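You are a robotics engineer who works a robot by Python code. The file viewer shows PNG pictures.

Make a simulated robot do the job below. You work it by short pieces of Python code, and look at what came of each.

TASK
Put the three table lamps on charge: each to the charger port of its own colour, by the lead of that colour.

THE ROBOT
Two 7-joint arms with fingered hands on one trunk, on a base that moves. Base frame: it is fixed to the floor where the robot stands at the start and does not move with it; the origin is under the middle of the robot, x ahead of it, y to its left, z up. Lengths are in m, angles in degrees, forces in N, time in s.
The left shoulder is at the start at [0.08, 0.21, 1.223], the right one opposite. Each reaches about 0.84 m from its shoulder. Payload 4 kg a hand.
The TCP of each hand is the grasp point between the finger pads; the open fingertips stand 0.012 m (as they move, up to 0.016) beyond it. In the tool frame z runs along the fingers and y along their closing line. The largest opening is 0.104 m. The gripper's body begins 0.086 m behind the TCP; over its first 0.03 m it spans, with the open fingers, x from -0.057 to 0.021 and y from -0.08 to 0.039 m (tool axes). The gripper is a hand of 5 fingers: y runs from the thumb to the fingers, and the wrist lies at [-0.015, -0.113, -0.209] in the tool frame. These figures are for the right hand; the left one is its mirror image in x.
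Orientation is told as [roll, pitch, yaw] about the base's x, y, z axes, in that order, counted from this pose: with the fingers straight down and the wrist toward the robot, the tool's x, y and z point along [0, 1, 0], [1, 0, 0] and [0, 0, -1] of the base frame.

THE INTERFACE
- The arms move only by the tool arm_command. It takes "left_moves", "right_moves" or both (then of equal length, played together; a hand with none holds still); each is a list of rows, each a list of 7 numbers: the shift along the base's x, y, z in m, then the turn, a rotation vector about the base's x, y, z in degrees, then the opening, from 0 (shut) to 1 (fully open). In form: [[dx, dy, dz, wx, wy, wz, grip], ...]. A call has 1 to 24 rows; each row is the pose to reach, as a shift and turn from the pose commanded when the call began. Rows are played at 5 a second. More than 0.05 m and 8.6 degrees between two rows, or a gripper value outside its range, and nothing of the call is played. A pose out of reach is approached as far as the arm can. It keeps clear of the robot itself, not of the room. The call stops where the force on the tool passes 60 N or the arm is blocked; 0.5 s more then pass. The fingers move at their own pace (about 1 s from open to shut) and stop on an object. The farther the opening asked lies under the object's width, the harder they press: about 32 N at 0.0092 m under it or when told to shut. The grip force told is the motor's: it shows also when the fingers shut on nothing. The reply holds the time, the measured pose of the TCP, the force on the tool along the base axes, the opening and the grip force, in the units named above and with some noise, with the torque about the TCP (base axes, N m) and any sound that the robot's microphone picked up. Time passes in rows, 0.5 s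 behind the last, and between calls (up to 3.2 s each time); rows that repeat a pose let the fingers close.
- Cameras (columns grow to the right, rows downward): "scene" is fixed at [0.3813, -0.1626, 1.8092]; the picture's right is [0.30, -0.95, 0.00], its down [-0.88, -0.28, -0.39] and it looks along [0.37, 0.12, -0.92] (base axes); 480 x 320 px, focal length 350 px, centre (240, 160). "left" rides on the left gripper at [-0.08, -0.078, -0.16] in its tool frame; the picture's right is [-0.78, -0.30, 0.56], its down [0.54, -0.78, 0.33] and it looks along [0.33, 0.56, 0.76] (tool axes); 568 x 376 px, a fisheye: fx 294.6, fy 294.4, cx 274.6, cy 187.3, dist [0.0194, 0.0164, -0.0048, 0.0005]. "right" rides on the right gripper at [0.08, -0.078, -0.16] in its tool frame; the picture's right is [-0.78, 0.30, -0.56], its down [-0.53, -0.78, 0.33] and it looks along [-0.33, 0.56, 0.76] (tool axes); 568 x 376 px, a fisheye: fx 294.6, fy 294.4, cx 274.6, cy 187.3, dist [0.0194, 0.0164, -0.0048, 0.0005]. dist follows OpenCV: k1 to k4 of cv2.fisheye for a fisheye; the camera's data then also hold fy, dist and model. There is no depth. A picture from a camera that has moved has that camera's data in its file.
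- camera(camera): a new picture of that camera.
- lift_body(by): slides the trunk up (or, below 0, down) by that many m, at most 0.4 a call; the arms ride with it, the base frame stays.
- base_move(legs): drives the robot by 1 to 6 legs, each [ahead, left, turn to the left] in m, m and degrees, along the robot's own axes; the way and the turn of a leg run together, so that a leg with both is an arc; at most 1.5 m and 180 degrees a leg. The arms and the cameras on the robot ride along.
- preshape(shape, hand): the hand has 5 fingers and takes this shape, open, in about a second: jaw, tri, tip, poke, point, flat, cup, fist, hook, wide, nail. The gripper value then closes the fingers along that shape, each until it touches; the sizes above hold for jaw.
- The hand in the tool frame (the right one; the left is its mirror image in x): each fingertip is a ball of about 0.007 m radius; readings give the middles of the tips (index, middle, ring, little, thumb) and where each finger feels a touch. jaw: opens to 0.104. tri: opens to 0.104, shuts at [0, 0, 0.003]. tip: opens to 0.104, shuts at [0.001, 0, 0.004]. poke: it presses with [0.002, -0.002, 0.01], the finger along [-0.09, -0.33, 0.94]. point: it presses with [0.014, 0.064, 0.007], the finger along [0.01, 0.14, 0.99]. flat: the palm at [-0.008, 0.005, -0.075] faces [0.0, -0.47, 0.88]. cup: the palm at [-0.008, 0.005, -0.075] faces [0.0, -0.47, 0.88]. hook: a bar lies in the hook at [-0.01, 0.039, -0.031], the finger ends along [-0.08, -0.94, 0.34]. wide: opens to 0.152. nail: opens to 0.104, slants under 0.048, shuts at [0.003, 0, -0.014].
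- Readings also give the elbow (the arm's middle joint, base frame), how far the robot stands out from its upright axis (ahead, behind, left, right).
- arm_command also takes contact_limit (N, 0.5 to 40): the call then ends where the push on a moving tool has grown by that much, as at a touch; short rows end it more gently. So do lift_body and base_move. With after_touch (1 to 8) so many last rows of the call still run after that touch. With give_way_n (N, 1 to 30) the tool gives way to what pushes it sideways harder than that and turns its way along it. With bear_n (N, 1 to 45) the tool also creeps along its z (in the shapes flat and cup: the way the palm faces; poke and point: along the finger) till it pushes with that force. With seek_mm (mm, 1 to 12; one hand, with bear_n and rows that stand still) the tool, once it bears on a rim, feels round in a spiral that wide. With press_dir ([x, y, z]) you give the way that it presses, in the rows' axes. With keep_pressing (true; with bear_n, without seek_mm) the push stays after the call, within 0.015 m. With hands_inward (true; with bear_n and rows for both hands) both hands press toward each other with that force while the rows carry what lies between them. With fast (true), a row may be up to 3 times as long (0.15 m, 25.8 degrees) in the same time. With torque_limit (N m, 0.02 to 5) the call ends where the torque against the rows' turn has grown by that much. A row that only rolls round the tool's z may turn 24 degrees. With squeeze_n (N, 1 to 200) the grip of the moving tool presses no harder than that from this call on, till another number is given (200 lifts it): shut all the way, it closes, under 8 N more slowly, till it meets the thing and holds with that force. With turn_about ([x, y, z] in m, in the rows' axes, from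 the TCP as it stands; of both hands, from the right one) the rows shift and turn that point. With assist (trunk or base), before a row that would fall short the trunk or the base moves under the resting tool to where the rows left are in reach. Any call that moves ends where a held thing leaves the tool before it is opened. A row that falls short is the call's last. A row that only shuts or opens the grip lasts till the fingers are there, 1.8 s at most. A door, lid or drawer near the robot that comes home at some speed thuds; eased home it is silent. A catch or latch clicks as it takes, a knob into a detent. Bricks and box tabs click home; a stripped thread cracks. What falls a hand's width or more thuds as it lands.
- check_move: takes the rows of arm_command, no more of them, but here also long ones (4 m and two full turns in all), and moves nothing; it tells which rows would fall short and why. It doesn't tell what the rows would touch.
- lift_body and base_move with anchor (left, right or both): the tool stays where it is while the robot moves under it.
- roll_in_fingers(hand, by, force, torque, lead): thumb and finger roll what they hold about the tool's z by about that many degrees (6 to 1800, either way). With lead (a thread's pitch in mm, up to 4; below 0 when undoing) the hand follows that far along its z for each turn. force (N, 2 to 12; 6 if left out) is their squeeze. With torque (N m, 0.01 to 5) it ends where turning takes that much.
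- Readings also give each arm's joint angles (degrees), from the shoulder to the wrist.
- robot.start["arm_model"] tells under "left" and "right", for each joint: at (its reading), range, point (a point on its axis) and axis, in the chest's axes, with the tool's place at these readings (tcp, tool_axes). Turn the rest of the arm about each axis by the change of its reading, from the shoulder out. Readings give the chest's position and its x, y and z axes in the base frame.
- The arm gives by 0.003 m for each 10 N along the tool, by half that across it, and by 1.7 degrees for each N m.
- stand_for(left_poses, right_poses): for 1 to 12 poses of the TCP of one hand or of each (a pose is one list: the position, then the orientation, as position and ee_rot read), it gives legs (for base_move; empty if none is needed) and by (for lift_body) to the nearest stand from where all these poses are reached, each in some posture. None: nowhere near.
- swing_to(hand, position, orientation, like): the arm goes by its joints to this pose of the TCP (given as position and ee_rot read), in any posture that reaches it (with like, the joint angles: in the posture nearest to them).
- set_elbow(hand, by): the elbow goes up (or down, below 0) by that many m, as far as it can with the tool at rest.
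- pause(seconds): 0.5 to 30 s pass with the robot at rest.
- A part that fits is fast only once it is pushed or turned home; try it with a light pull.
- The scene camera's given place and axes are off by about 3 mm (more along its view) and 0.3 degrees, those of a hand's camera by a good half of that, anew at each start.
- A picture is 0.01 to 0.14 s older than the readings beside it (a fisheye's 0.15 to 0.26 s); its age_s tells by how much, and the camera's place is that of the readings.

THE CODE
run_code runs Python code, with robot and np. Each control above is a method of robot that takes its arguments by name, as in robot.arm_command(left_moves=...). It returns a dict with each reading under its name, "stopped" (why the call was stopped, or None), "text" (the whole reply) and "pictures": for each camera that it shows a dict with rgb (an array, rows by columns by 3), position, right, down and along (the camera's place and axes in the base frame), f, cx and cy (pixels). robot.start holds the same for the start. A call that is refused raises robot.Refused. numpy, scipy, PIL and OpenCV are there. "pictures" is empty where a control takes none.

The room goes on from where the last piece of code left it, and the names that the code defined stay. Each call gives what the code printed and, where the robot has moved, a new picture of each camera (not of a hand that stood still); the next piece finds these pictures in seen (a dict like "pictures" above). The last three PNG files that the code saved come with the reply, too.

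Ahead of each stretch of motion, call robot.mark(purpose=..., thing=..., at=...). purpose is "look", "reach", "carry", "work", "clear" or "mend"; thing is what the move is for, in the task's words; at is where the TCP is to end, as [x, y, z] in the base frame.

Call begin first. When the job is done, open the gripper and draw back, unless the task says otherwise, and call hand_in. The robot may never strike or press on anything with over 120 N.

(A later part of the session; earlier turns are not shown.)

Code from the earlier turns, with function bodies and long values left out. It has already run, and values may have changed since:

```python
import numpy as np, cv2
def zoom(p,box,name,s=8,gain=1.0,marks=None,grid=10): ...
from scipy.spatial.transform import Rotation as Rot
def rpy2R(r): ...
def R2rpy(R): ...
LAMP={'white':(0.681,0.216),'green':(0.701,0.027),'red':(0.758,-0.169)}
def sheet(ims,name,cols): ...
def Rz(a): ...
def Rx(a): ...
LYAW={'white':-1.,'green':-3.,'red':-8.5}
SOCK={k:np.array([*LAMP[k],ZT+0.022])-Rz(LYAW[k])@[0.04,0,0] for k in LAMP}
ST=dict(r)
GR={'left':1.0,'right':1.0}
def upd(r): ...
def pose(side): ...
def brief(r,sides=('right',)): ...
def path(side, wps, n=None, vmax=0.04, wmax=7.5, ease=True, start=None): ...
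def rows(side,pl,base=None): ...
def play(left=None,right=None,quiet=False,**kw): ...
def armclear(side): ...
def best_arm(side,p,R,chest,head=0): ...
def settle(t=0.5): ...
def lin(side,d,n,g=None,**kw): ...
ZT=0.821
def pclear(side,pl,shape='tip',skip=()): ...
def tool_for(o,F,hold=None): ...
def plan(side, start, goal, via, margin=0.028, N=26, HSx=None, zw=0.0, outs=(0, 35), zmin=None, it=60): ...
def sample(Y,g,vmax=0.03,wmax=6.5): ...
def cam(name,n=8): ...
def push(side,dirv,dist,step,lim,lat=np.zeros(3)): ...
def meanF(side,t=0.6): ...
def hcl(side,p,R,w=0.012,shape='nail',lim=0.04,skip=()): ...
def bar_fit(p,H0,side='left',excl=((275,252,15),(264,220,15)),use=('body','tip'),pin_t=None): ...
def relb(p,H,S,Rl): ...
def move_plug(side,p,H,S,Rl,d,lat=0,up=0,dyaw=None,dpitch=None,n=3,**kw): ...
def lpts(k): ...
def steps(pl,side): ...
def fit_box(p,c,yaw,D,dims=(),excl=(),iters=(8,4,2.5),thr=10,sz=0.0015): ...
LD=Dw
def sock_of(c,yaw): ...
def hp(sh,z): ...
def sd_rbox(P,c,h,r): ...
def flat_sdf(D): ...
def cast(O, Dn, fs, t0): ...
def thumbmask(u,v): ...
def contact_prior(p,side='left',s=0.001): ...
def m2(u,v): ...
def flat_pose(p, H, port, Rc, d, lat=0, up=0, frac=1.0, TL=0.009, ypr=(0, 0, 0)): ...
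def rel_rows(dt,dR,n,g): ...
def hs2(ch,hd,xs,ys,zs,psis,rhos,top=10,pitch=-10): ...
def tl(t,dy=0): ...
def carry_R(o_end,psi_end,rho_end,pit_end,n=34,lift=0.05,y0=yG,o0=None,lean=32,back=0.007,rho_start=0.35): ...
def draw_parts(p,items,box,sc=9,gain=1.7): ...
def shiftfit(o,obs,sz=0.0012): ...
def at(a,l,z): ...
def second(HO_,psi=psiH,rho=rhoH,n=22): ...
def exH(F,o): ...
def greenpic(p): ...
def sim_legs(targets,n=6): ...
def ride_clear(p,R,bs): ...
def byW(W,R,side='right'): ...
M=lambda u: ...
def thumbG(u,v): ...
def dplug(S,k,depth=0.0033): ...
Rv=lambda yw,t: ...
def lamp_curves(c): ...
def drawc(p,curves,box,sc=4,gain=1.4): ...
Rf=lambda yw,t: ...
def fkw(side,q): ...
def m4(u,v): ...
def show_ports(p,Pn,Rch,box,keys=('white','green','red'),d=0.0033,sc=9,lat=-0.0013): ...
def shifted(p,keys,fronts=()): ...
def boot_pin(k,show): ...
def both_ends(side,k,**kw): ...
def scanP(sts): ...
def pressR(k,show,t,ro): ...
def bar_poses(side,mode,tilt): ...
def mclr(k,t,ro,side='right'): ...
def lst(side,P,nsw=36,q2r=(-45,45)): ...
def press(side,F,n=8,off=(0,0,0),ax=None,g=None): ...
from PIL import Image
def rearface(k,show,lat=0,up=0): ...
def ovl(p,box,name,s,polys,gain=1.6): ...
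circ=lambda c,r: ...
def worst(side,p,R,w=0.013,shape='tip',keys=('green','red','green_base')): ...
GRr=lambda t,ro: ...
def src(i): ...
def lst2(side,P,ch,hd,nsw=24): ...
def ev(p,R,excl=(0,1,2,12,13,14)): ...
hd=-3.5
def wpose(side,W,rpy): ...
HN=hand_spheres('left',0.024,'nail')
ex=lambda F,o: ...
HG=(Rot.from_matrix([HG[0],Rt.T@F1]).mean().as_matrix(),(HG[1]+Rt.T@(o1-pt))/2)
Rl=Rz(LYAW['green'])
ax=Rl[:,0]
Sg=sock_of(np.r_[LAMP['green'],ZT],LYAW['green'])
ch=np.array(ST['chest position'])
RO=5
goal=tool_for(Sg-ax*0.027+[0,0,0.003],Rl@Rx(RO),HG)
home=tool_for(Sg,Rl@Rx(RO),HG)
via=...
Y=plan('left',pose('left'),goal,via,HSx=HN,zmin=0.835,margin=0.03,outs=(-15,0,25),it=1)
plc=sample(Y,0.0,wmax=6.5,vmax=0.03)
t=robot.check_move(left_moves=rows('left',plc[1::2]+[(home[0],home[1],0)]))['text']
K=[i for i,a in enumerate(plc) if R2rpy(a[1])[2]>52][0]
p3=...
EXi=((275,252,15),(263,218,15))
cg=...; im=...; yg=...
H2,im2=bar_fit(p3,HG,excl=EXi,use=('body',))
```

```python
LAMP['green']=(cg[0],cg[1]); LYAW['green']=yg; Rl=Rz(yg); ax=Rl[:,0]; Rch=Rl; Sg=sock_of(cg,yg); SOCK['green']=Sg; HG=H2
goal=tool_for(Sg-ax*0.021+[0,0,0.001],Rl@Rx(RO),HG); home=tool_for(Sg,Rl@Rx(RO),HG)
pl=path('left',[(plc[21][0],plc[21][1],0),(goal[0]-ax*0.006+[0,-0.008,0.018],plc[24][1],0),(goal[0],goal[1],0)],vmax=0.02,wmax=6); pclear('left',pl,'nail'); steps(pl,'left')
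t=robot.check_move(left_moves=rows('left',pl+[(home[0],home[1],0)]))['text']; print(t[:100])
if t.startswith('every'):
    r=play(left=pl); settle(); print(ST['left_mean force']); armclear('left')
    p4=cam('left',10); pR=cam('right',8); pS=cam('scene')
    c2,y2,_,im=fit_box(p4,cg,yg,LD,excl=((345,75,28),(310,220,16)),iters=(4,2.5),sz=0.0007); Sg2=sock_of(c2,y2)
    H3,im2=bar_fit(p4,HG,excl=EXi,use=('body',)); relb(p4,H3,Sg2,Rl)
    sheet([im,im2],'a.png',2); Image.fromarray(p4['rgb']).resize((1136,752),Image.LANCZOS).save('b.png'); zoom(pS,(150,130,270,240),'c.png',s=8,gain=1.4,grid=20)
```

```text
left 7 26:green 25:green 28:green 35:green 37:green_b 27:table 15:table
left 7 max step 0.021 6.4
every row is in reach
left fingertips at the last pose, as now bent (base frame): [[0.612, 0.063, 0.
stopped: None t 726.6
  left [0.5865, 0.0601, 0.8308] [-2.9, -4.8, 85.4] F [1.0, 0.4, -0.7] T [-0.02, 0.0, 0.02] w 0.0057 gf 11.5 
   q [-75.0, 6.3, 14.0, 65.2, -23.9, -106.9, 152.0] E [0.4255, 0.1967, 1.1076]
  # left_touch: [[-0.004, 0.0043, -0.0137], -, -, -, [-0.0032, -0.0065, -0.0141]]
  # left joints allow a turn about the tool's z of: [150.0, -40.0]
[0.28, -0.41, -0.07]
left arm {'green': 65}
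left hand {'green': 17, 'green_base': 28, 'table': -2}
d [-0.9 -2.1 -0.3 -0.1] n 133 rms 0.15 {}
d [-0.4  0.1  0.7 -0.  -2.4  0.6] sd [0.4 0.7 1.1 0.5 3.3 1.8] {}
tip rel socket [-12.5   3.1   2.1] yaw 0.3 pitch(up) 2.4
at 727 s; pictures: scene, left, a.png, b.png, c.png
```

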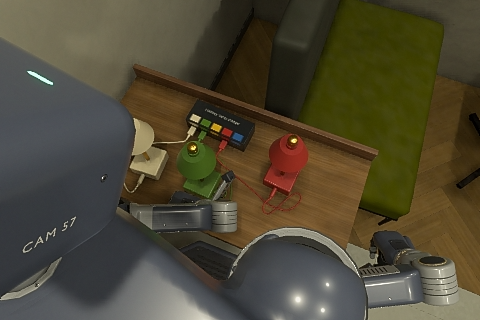

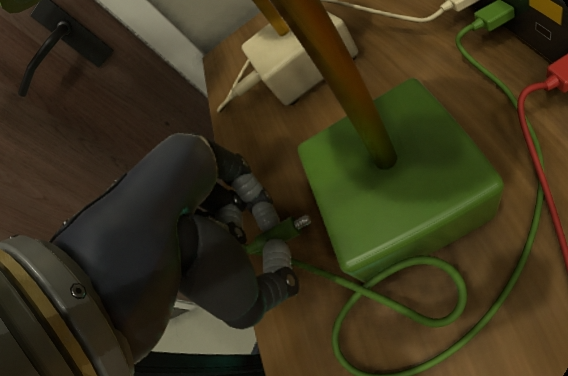

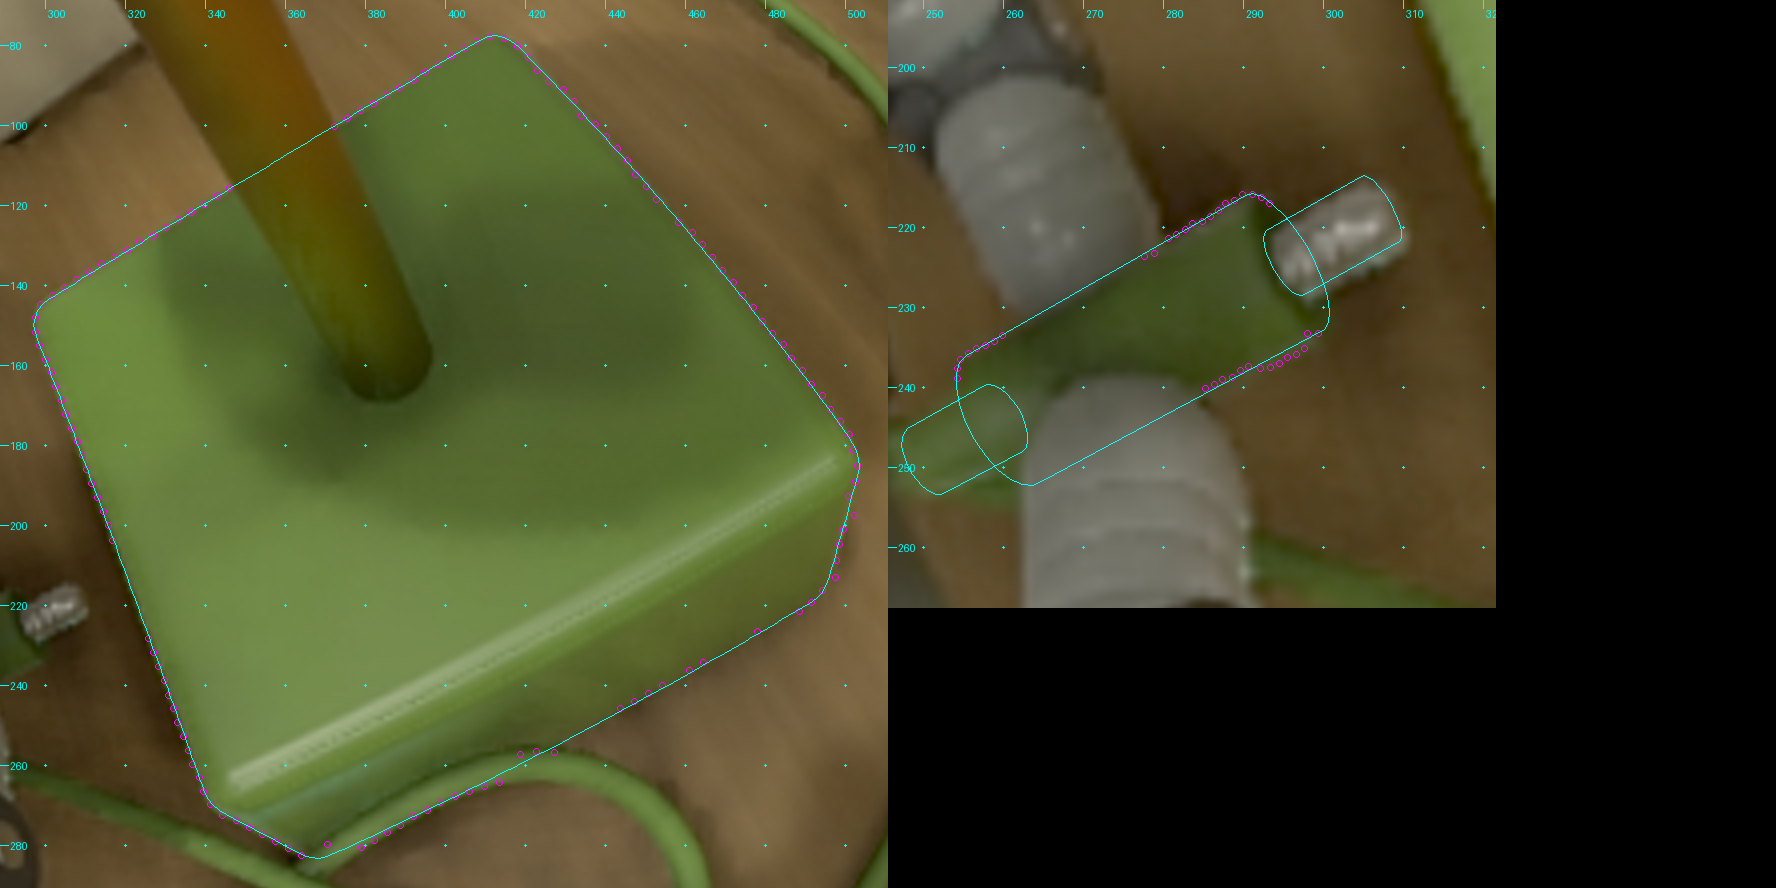

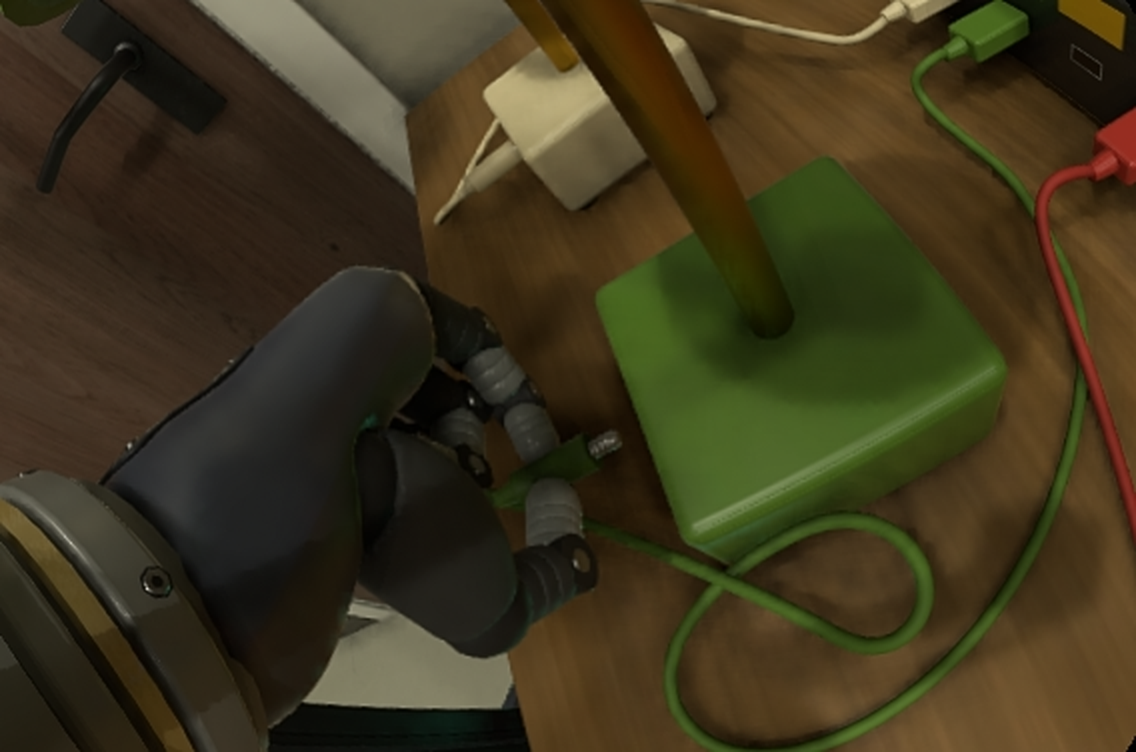

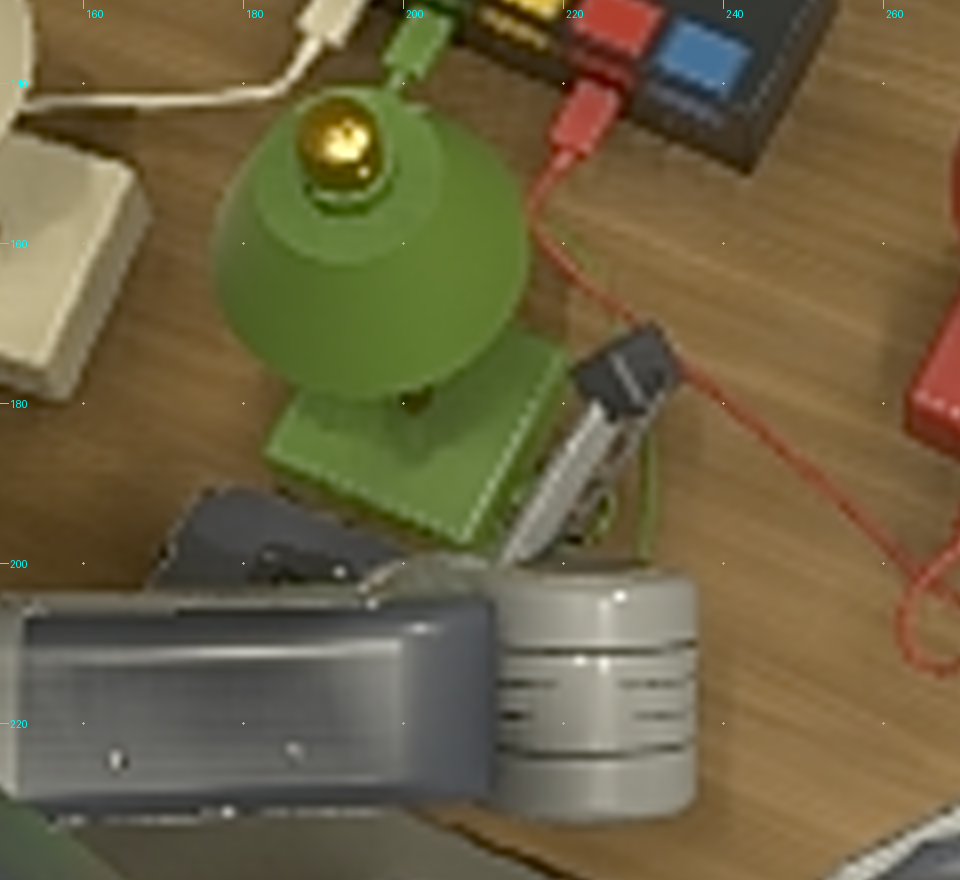

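```python
H3,im2=bar_fit(p4,HG,excl=EXi,use=('body','tip')); relb(p4,H3,Sg2,Rl); relb(p4,HG,Sg2,Rl); print(H3)
sheet([im2,zoom(p4,(243,192,322,268),None,8,1.6)],'a.png',2)
```

```text
d [-0.4 -0.3  0.9 -0.  -2.8 -0.7] sd [0.3 0.6 0.9 0.5 2.4 1.4] {}
tip rel socket [-12.5   2.5   2.3] yaw -1.1 pitch(up) 2.6
tip rel socket [-12.1   3.    1. ] yaw -0.1 pitch(up) -0.0
(array([[-0.9983, -0.0582, -0.0014],
       [-0.0582,  0.9983,  0.0025],
       [ 0.0013,  0.0026, -1.    ]]), array([-0.0215, -0.0023, -0.0135]))
at 727 s; pictures: a.png
```

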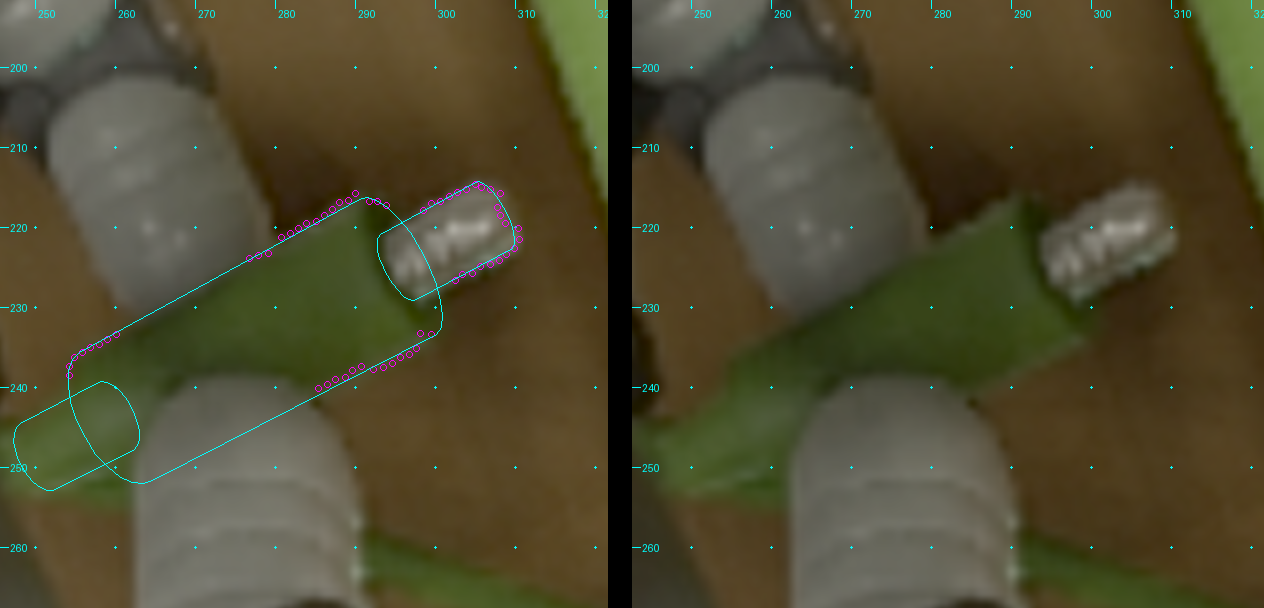

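```python
HG2=(Rot.from_matrix([HG[0],H3[0]]).mean().as_matrix(),(HG[1]+H3[1])/2); relb(p4,HG2,Sg2,Rl)
cg,yg=c2,y2; Sg=Sg2; Rl=Rz(yg); ax=Rl[:,0]; Rch=Rl
robot.mark(purpose='work',thing='green lead, lamp plug into the green lamp',at=[*map(float,home[0])])
r=move_plug('left',p4,HG2,Sg,Rl,-0.004,0.0001,0.0002,dyaw=0.6,dpitch=0,n=3); settle(); print(ST['left_mean force'],ST['left_joint angles'])
p5=cam('left',10); c2,y2,_,im=fit_box(p5,cg,yg,LD,excl=((345,110,28),(305,222,16),(400,275,45)),iters=(4,2.5),sz=0.0005); Sg2=sock_of(c2,y2)
H4,im2=bar_fit(p5,HG2,excl=EXi,use=('body',)); relb(p5,H4,Sg2,Rl); relb(p5,HG2,Sg2,Rl)
sheet([im,im2],'a.png',2)
```

```text
tip rel socket [-12.3   2.7   1.6] yaw -0.6 pitch(up) 1.3
[-0.31, -0.31, 0.15] [-73.6, 8.0, 14.6, 63.3, -25.2, -106.1, 150.8]
d [ 0.9  1.3 -0.4  0.2] n 107 rms 0.11 {}
d [ 0.3 -0.   0.2 -0.  -0.8  0.6] sd [0.4 0.7 1.1 0.5 3.3 1.8] {}
tip rel socket [-2.1  0.2  0.5] yaw 0.5 pitch(up) 2.2
tip rel socket [-2.4  0.2  0.2] yaw 0.1 pitch(up) 1.3
at 729 s; pictures: scene, left, a.png
```

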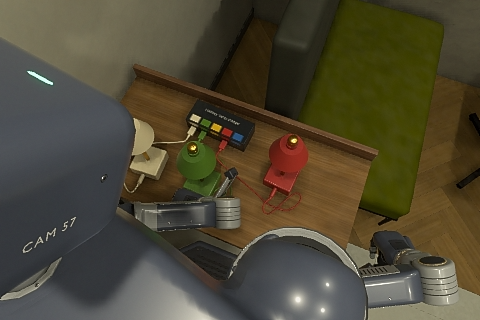

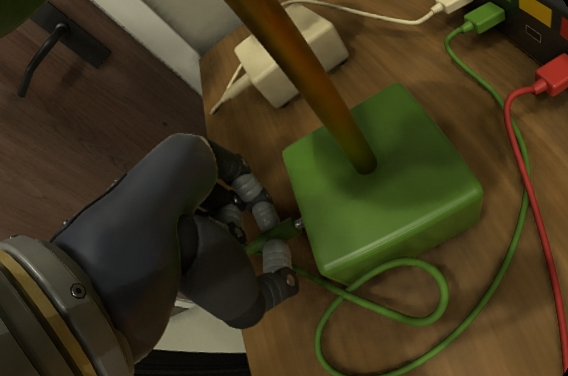

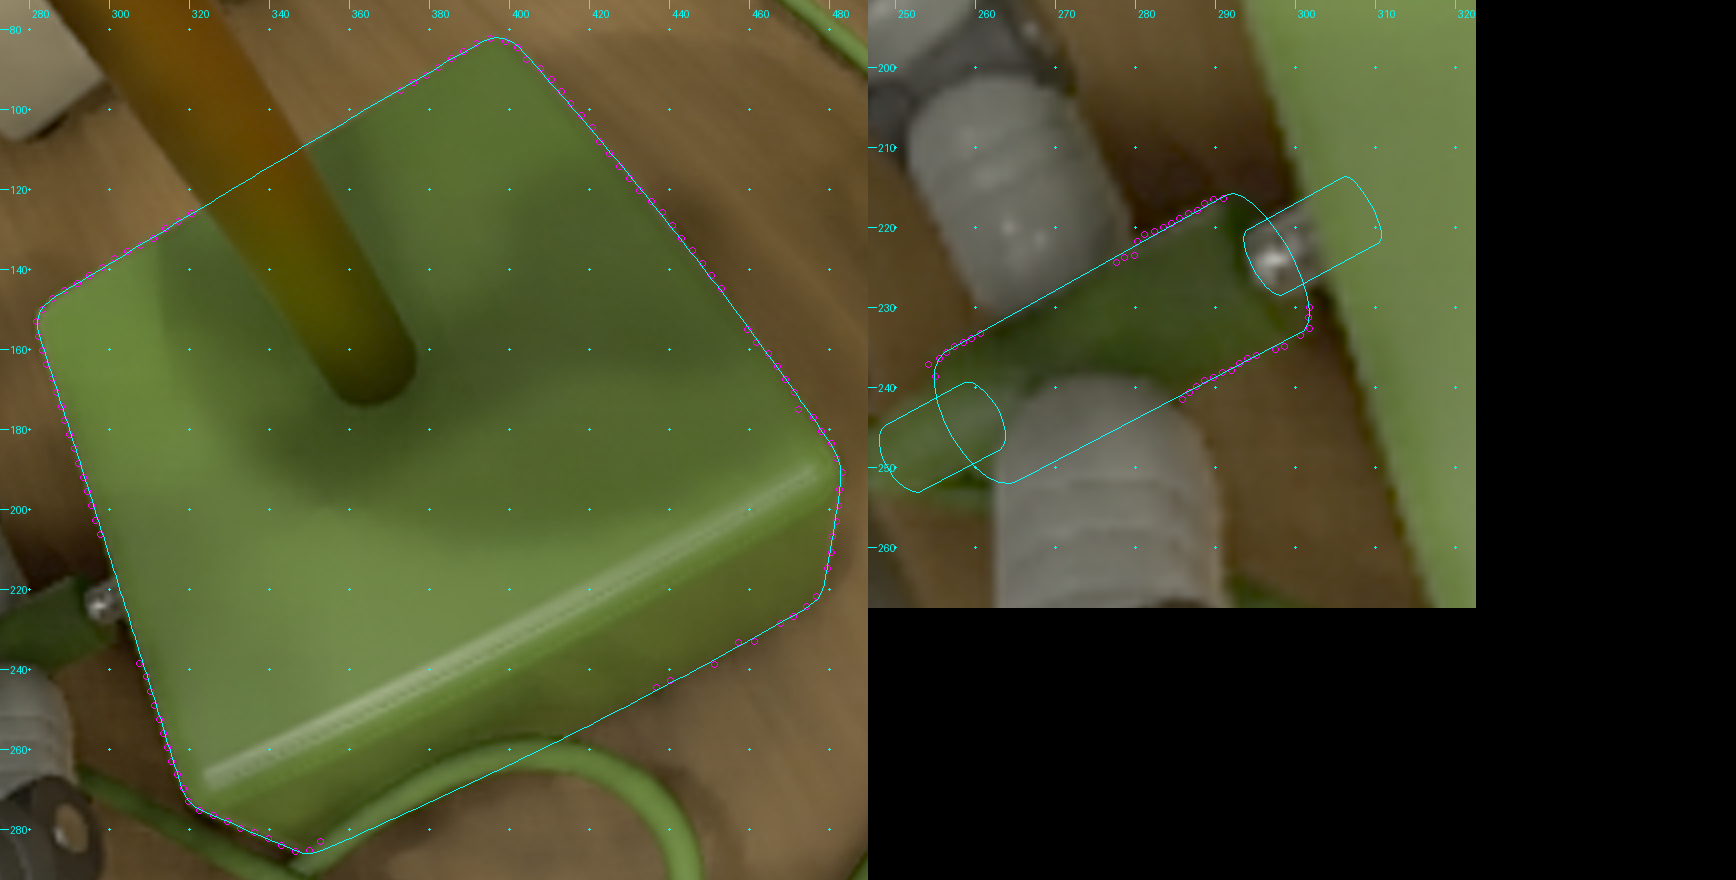

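```python
cg,yg=c2,y2; Sg=Sg2
r=push('left',ax,0.0105,0.0015,2.5); f=meanF('left')
p6=cam('left',10); c2,y2,_,im=fit_box(p6,cg,yg,LD,excl=((335,110,28),(295,224,18),(385,275,45)),iters=(4,2.5),sz=0.0005); Sg2=sock_of(c2,y2)
H4,im2=bar_fit(p6,HG2,excl=EXi+((299,223,12),),use=('body',)); relb(p6,H4,Sg2,Rl); relb(p6,HG2,Sg2,Rl)
sheet([im,im2],'a.png',2)
```

```text
moved along 3.4 mm stop: stopped in row 5 (left hand): the force on the tool changed  F [-0.7, -0.1, 1.2] ['left_touch: [[-0.0032, 0.0039, -0.0121], -, -, -, [-0.0034, -0.0069, -0.0136]]']
mean F (ahead,left,up) [-0.64 -0.68  0.29] T [0.0, -0.03, -0.01] 0.0054
d [-1.3 -0.2  0.5  0.1] n 101 rms 0.14 {}
d [ 0.2  1.   1.3  0.  -4.4  2.8] sd [0.5 0.7 1.1 0.5 3.1 1.9] {}
tip rel socket [1.2 0.5 2.4] yaw 2.5 pitch(up) 5.9
tip rel socket [ 1.2 -0.9  0.4] yaw 0.1 pitch(up) 1.3
at 731 s; pictures: scene, left, a.png
```

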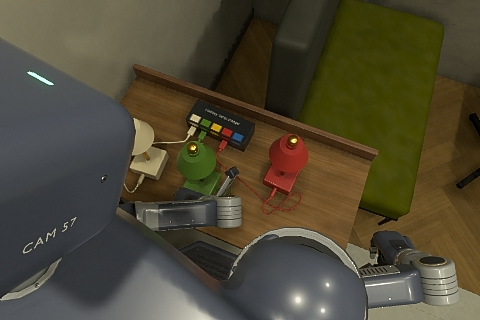

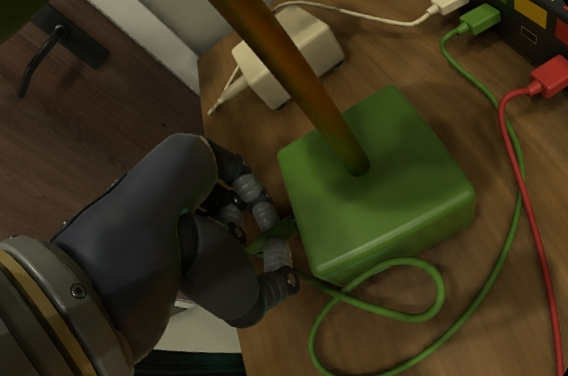

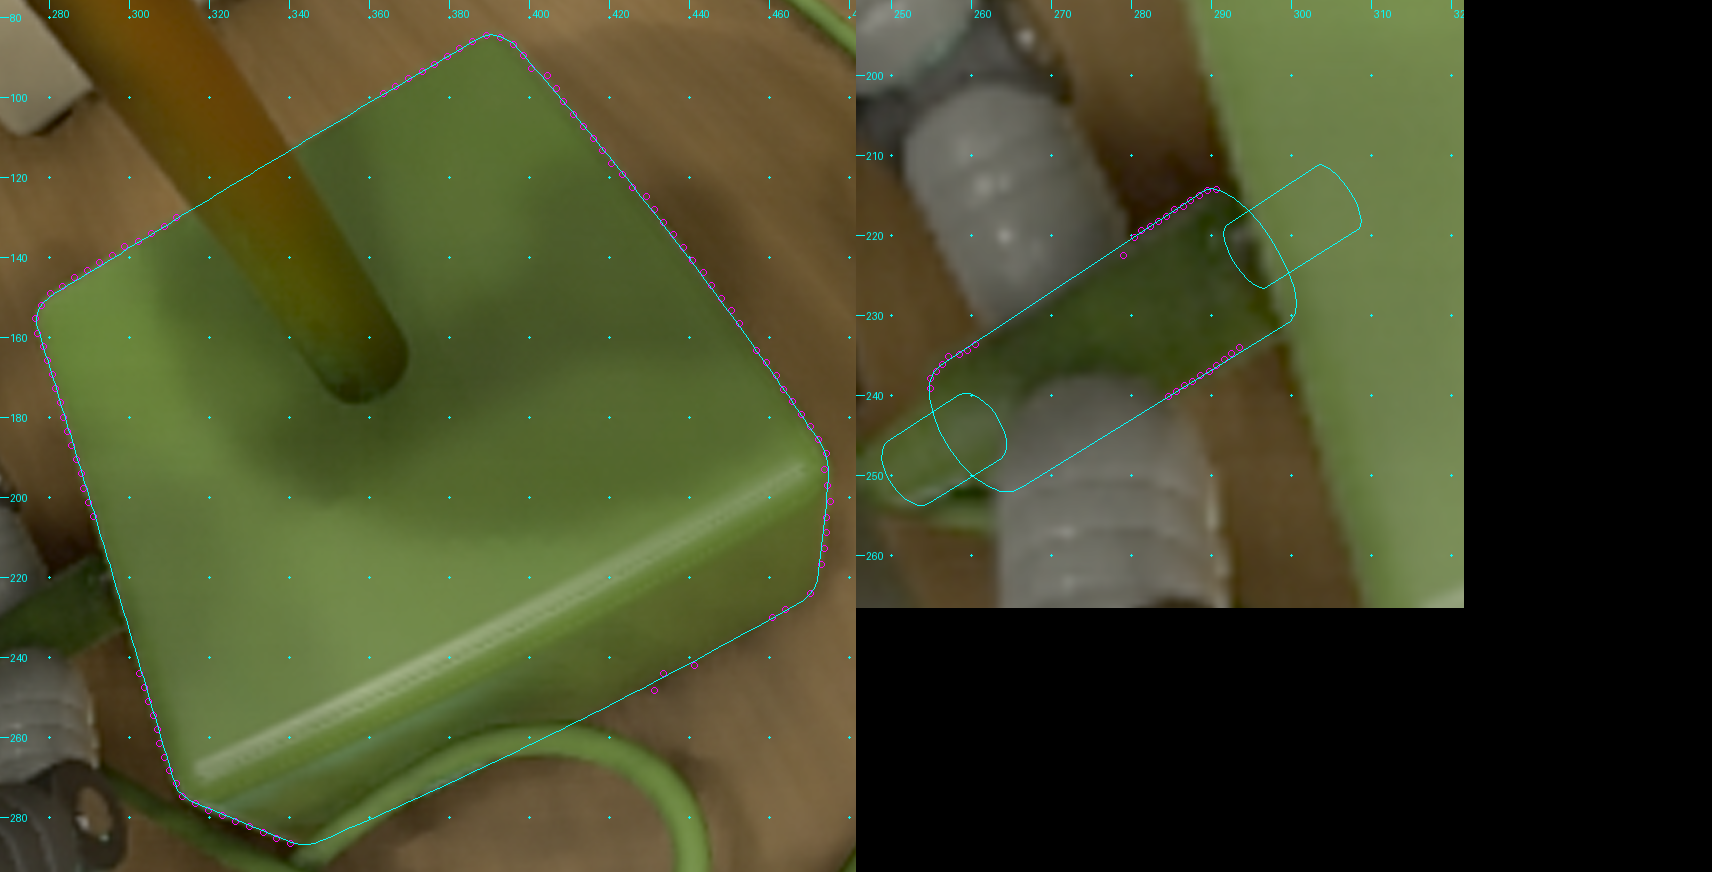

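```python
r=push('left',ax,0.006,0.0015,3.0,lat=Rl@[0,0.0012,0.0004]); f=meanF('left')
p7=cam('left',10); c2,y2,_,im=fit_box(p7,cg,yg,LD,excl=((330,110,28),(292,224,18),(380,275,45)),iters=(4,2.5),sz=0.0005); Sg2=sock_of(c2,y2)
H5,im2=bar_fit(p7,HG2,excl=EXi+((297,223,13),),use=('body',)); relb(p7,H5,Sg2,Rl); relb(p7,HG2,Sg2,Rl)
sheet([im,im2],'a.png',2)
```

```text
moved along 0.2 mm stop: stopped in row 4 (left hand): the force on the tool changed  F [0.3, -0.5, 0.4] ['left_touch: [[-0.0039, 0.004, -0.0122], -, -, -, [-0.0039, -0.0062, -0.0141]]']
mean F (ahead,left,up) [-1.07 -0.69 -0.24] T [0.01, -0.04, -0.02] 0.0052
d [-0.4 -0.1  0.6 -0. ] n 103 rms 0.16 {}
d [ 0.   0.8  1.   0.  -3.6  2.4] sd [0.6 0.7 1.2 0.5 3.6 2.1] {}
tip rel socket [1.9 0.6 2.6] yaw 2.1 pitch(up) 5.1
tip rel socket [ 2.  -0.5  1.1] yaw 0.1 pitch(up) 1.3
at 733 s; pictures: scene, a.png
```

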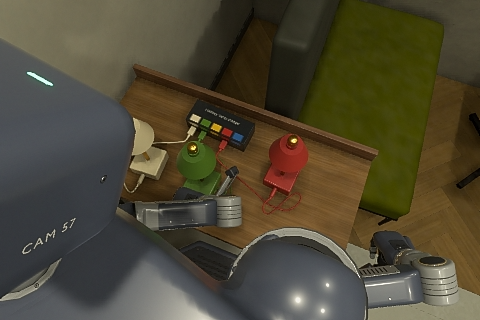

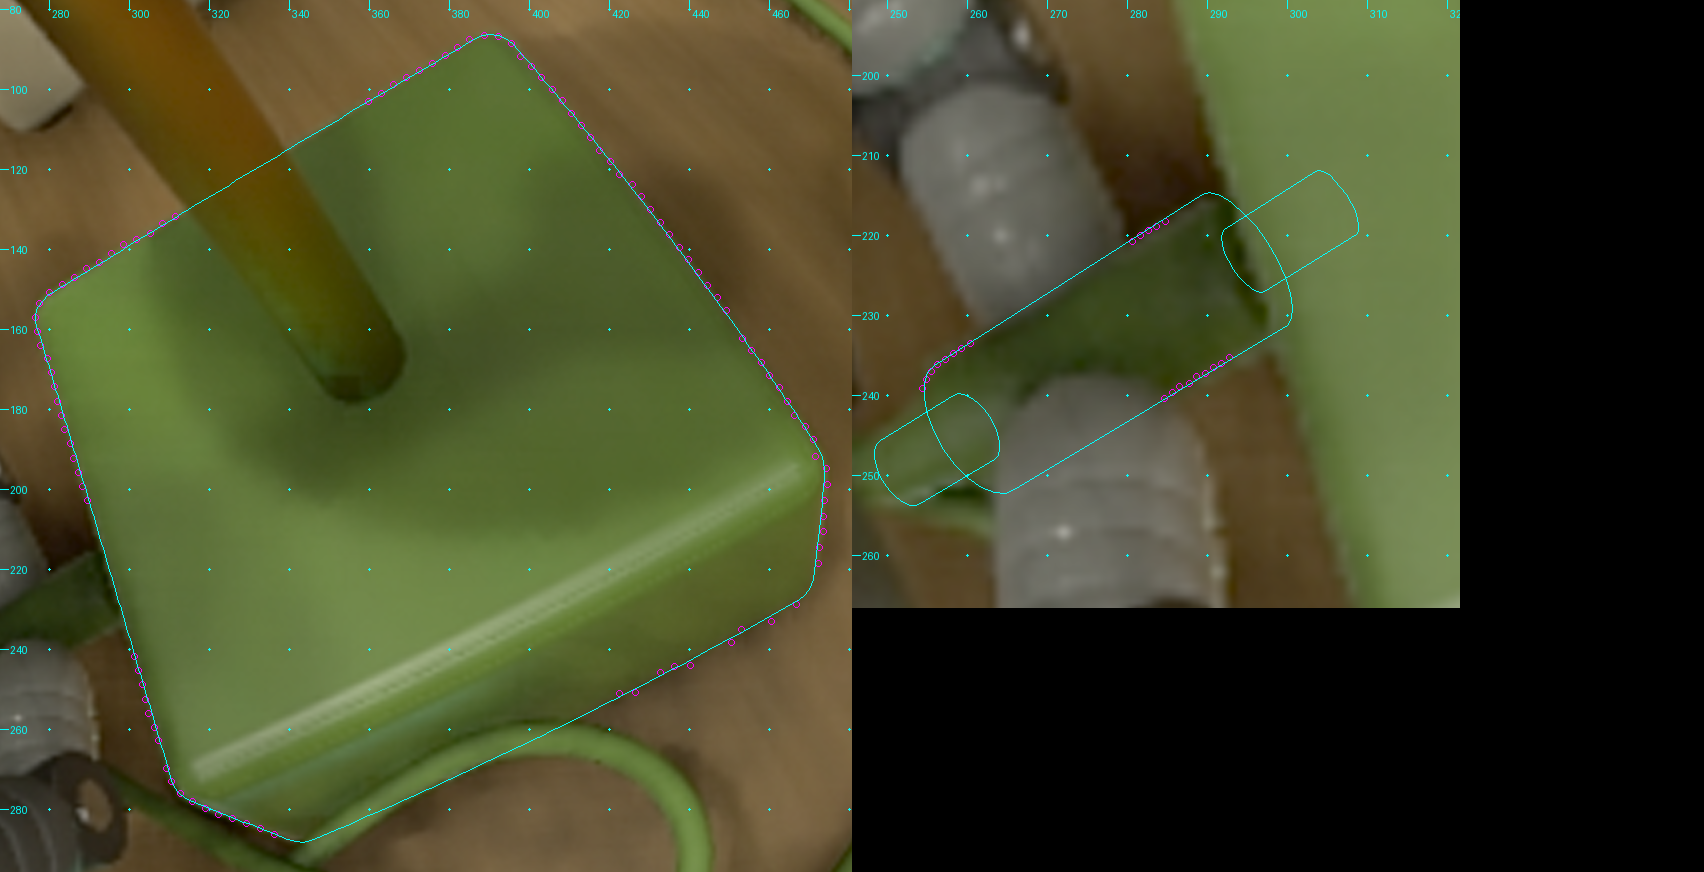

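```python
P0=pose('left')[0]
r=upd(robot.arm_command(left_moves=[[0,0,0,0,0,0,0]]*3,bear_n=7.5,seek_mm=2.5,press_dir=[float(x) for x in ax],squeeze_n=12)); brief(r,('left',)); print(((pose('left')[0]-P0)@Rl*1000).round(1)); f=meanF('left')
p8=cam('left',10); c2,y2,_,im=fit_box(p8,cg,yg,LD,excl=((325,110,28),(288,226,22),(372,275,45)),iters=(6,4,2.5),sz=0.0005); Sg2=sock_of(c2,y2)
H6,im2=bar_fit(p8,HG2,excl=EXi+((293,223,15),),use=('body',)); relb(p8,H6,Sg2,Rl); relb(p8,HG2,Sg2,Rl); armclear('left')
sheet([im,im2],'a.png',2)
```

```text
stopped: stopped in row 3 (left hand): it sank and bears again, or is held from two sides; the commanded pose is now the measured one t 750.1
  left [0.6076, 0.0545, 0.8323] [-4.4, -5.0, 85.4] F [-4.1, -0.8, -0.2] T [-0.02, -0.06, -0.03] w 0.0054 gf 12.5 
   q [-71.5, 8.6, 13.3, 62.7, -26.9, -105.4, 150.1] E [0.4318, 0.1863, 1.1048]
  # left_mean force: [-4.63, -0.14, 0.67]
  # left_touch: [[-0.0035, 0.0026, -0.0128], -, -, -, [-0.0048, -0.0086, -0.0135]]
  # right_mean force: [-0.09, -0.08, -0.02]
  # left joints allow a turn about the tool's z of: [140.0, -40.0]
  # the left tool went since the first touch: [0.0058, 0.0005, 0.0014]
  # heard: snap
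  # stopped in row 3 (left hand): it sank and bears again, or is held from two sides; the commanded pose is now the measured one
[8.3 0.8 0.8]
mean F (ahead,left,up) [-3.22 -0.94 -0.43] T [0.04, -0.04, -0.05] 0.0054
d [ 0.  -0.8  0.5 -0.2] n 98 rms 0.18 {}
d [-0.6  0.2  0.3  0.  -0.9  1.5] sd [0.6 0.8 1.3 0.5 3.9 2.1] {}
tip rel socket [8.  0.6 3.4] yaw 1.0 pitch(up) 3.5
tip rel socket [8.6 0.2 3. ] yaw -0.5 pitch(up) 2.5
left arm {'green': 60}
left hand {'green': 22, 'green_base': 8, 'table': -1}
at 751 s; pictures: scene, left, a.png
```

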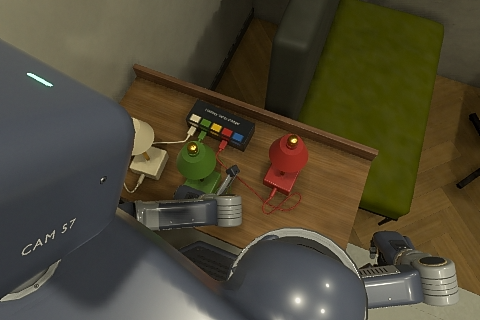

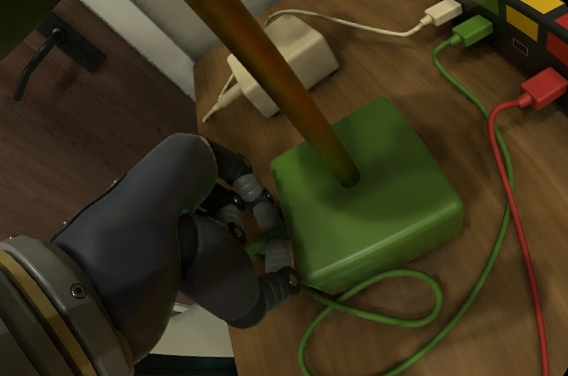

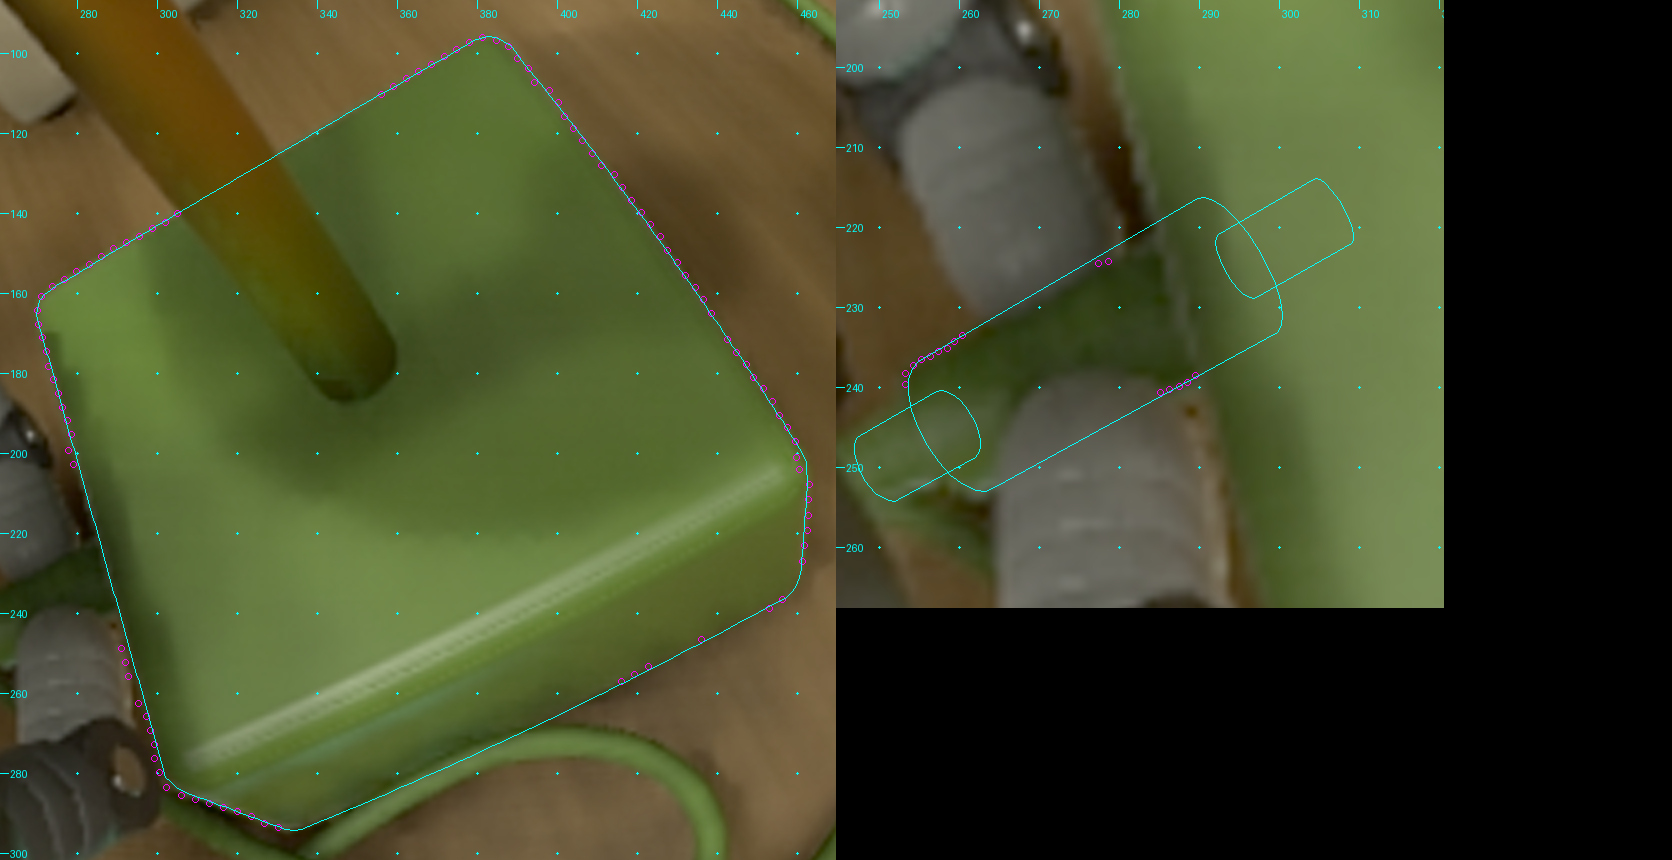

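```python
P0=pose('left')[0]
r=lin('left',-ax*0.0038,2); f=meanF('left',0.5); print(((pose('left')[0]-P0)@Rl*1000).round(1),[l for l in r['text'].split('\n') if 'heard' in l])
p9=cam('left',10); c2,y2,_,im=fit_box(p9,cg,yg,LD,excl=((325,110,28),(288,226,22),(372,275,45),(297,262,18)),iters=(6,4,2.5),sz=0.0005); Sg2=sock_of(c2,y2)
H7,im2=bar_fit(p9,HG2,excl=EXi+((293,223,15),),use=('body',)); relb(p9,H7,Sg2,Rl)
sheet([zoom(p,(230,190,330,280),None,7,1.8) for p in (p8,p9)],'a.png',2)
```

```text
mean F (ahead,left,up) [ 2.22 -1.31 -0.25] T [0.01, 0.04, -0.01] 0.0054
[-1.7 -0.1 -0.1] []
d [-0.7 -0.2  0.4  0.2] n 93 rms 0.20 {}
d [-0.3  0.2  0.5  0.  -2.2  2. ] sd [0.6 0.8 1.3 0.5 3.9 2.1] {}
tip rel socket [7.3 0.3 3.8] yaw 1.4 pitch(up) 4.8
at 752 s; pictures: scene, a.png
```

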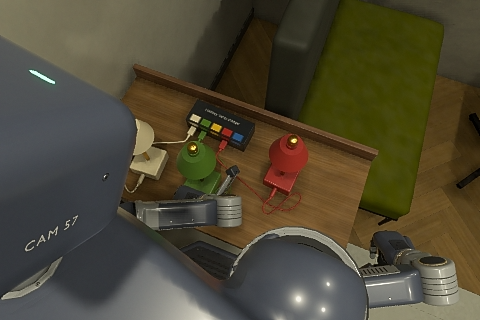

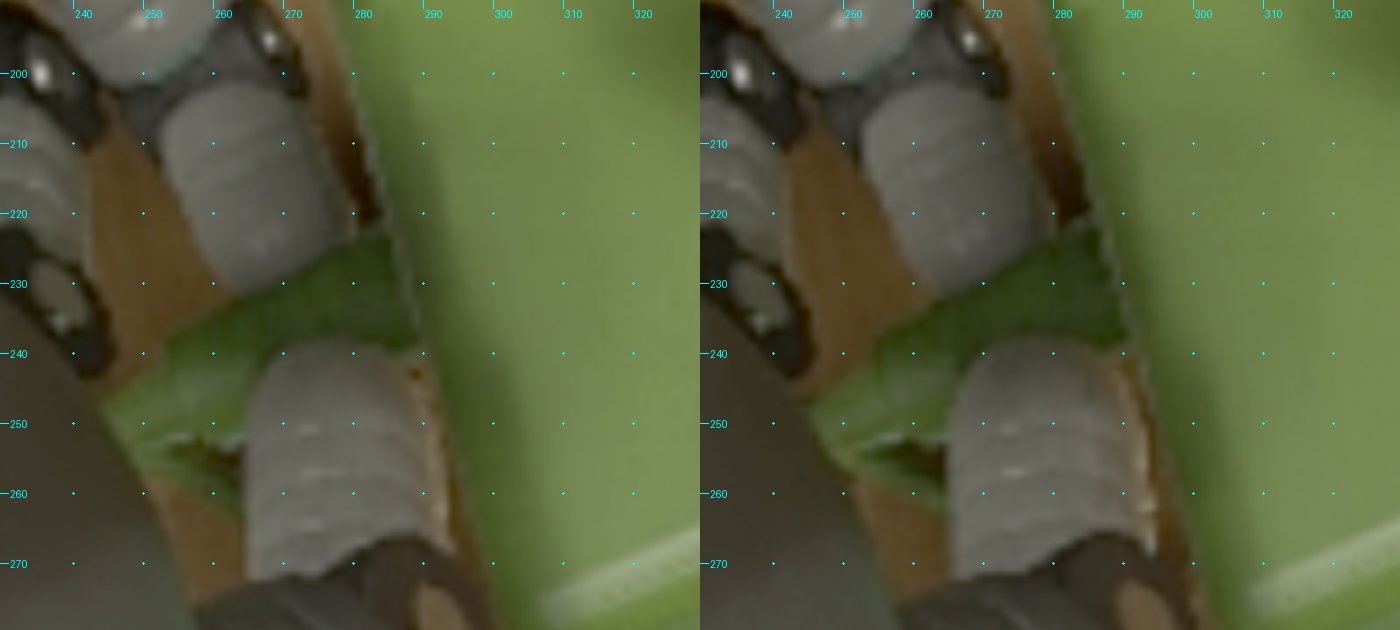

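```python
pl0,Rl0=pose('left'); b0=(pl0-ax*0.001,Rl0)
end=(np.array([0.565,0.035,0.925]),rpy2R([-2,0,55]))
s1=(pl0-ax*0.012+[0,0,0.026],Rl0)
head=[(b0[0]+ax*0.0035,Rl0,0.0),(b0[0]+ax*0.0035,Rl0,0.0),(b0[0]+ax*0.002,Rl0,0.17),(pl0-ax*0.002+[0,0,0.009],Rl0,0.2),(s1[0],Rl0,0.24)]
tail=path('left',[(np.array([0.577,0.05,0.89]),rpy2R([-3,-3,72]),0.55),(end[0],end[1],1.0)],start=(s1[0],s1[1],0.24),vmax=0.025,wmax=6.5,ease=False)
pl=head+tail; pclear('left',pl,'nail'); steps(pl,'left')
rr=[[0,0,0,0,0,0,float(np.interp(i,[4,len(pl)-1],[0.12,1.0]))] for i in range(len(pl))]
print(hcl('right',*pose('right'),w=0.104,shape='tip',lim=0.2))
t=robot.check_move(left_moves=rows('left',pl,b0),right_moves=rr)['text']; print(t[:200])
```

```text
left 10 8:green_b 8:green_b 10:green_b 13:green_b 24:green_b 28:green 27:green 25:green 23:green 19:green
left 10 max step 0.02 6.2
{'table': 96}
every row is in reach
left fingertips at the last pose, as now bent (base frame): [[0.573, 0.039, 0.939], [0.555, 0.039, 0.983], [0.54, 0.048, 0.99], [0.53, 0.054, 0.995], [0.561, 0.022, 0.94]]
right
at 752 s; pictures: scene
```

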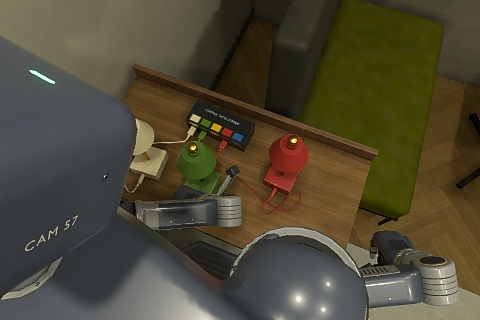

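```python
end=(np.array([0.553,0.03,0.91]),rpy2R([-2,0,55]))
tail=path('left',[(np.array([0.574,0.048,0.885]),rpy2R([-3,-3,72]),0.55),(end[0],end[1],1.0)],start=(s1[0],s1[1],0.24),vmax=0.025,wmax=6.5,ease=False)
pl=head+tail; pclear('left',pl,'nail')
rr=[[0,0,0,0,0,0,float(np.interp(i,[4,len(pl)-1],[0.12,1.0]))] for i in range(len(pl))]
t=robot.check_move(left_moves=rows('left',pl,b0),right_moves=rr)['text']; print(t[:100])
if t.startswith('every'):
    robot.mark(purpose='clear',thing='green lead, lamp plug',at=[*map(float,end[0])])
    r=upd(robot.arm_command(left_moves=rows('left',pl,b0),right_moves=rr)); GR['left']=1.0; GR['right']=1.0; brief(r,('left','right')); settle()
    pL=cam('left',10); pS=cam('scene')
    Image.fromarray(pL['rgb']).resize((1136,752),Image.LANCZOS).save('a.png'); zoom(pS,(110,90,330,240),'b.png',s=6,gain=1.4,grid=20)
```

```text
left 10 8:green_b 8:green_b 10:green_b 13:green_b 24:green_b 29:green 31:green 32:green 34:green 35:green
every row is in reach
left fingertips at the last pose, as now bent (base frame): [[0.561, 0.034, 0.
stopped: None t 754.5
  left [0.5538, 0.0287, 0.9098] [-1.8, 0.1, 55.2] F [-0.1, 0.0, -0.6] T [0.01, 0.02, 0.0] w 0.0933 gf 0.1 
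   q [-80.6, -3.0, 2.9, 90.9, -27.8, -113.0, 132.0] E [0.4258, 0.247, 1.106]
  right [0.5771, -0.438, 0.9405] [-0.3, 14.1, 18.1] F [0.3, 0.5, -0.1] T [0.03, 0.0, 0.01] w 0.0994 gf 0.1 
   q [43.2, 3.1, 19.0, 95.8, 22.0, -95.4, -81.3] E [0.4047, -0.2, 1.106]
  # left joints allow a turn about the tool's z of: [120.0, 0.0]
  # right joints allow a turn about the tool's z of: [160.0, -40.0]
at 761 s; pictures: scene, right, left, a.png, b.png
```

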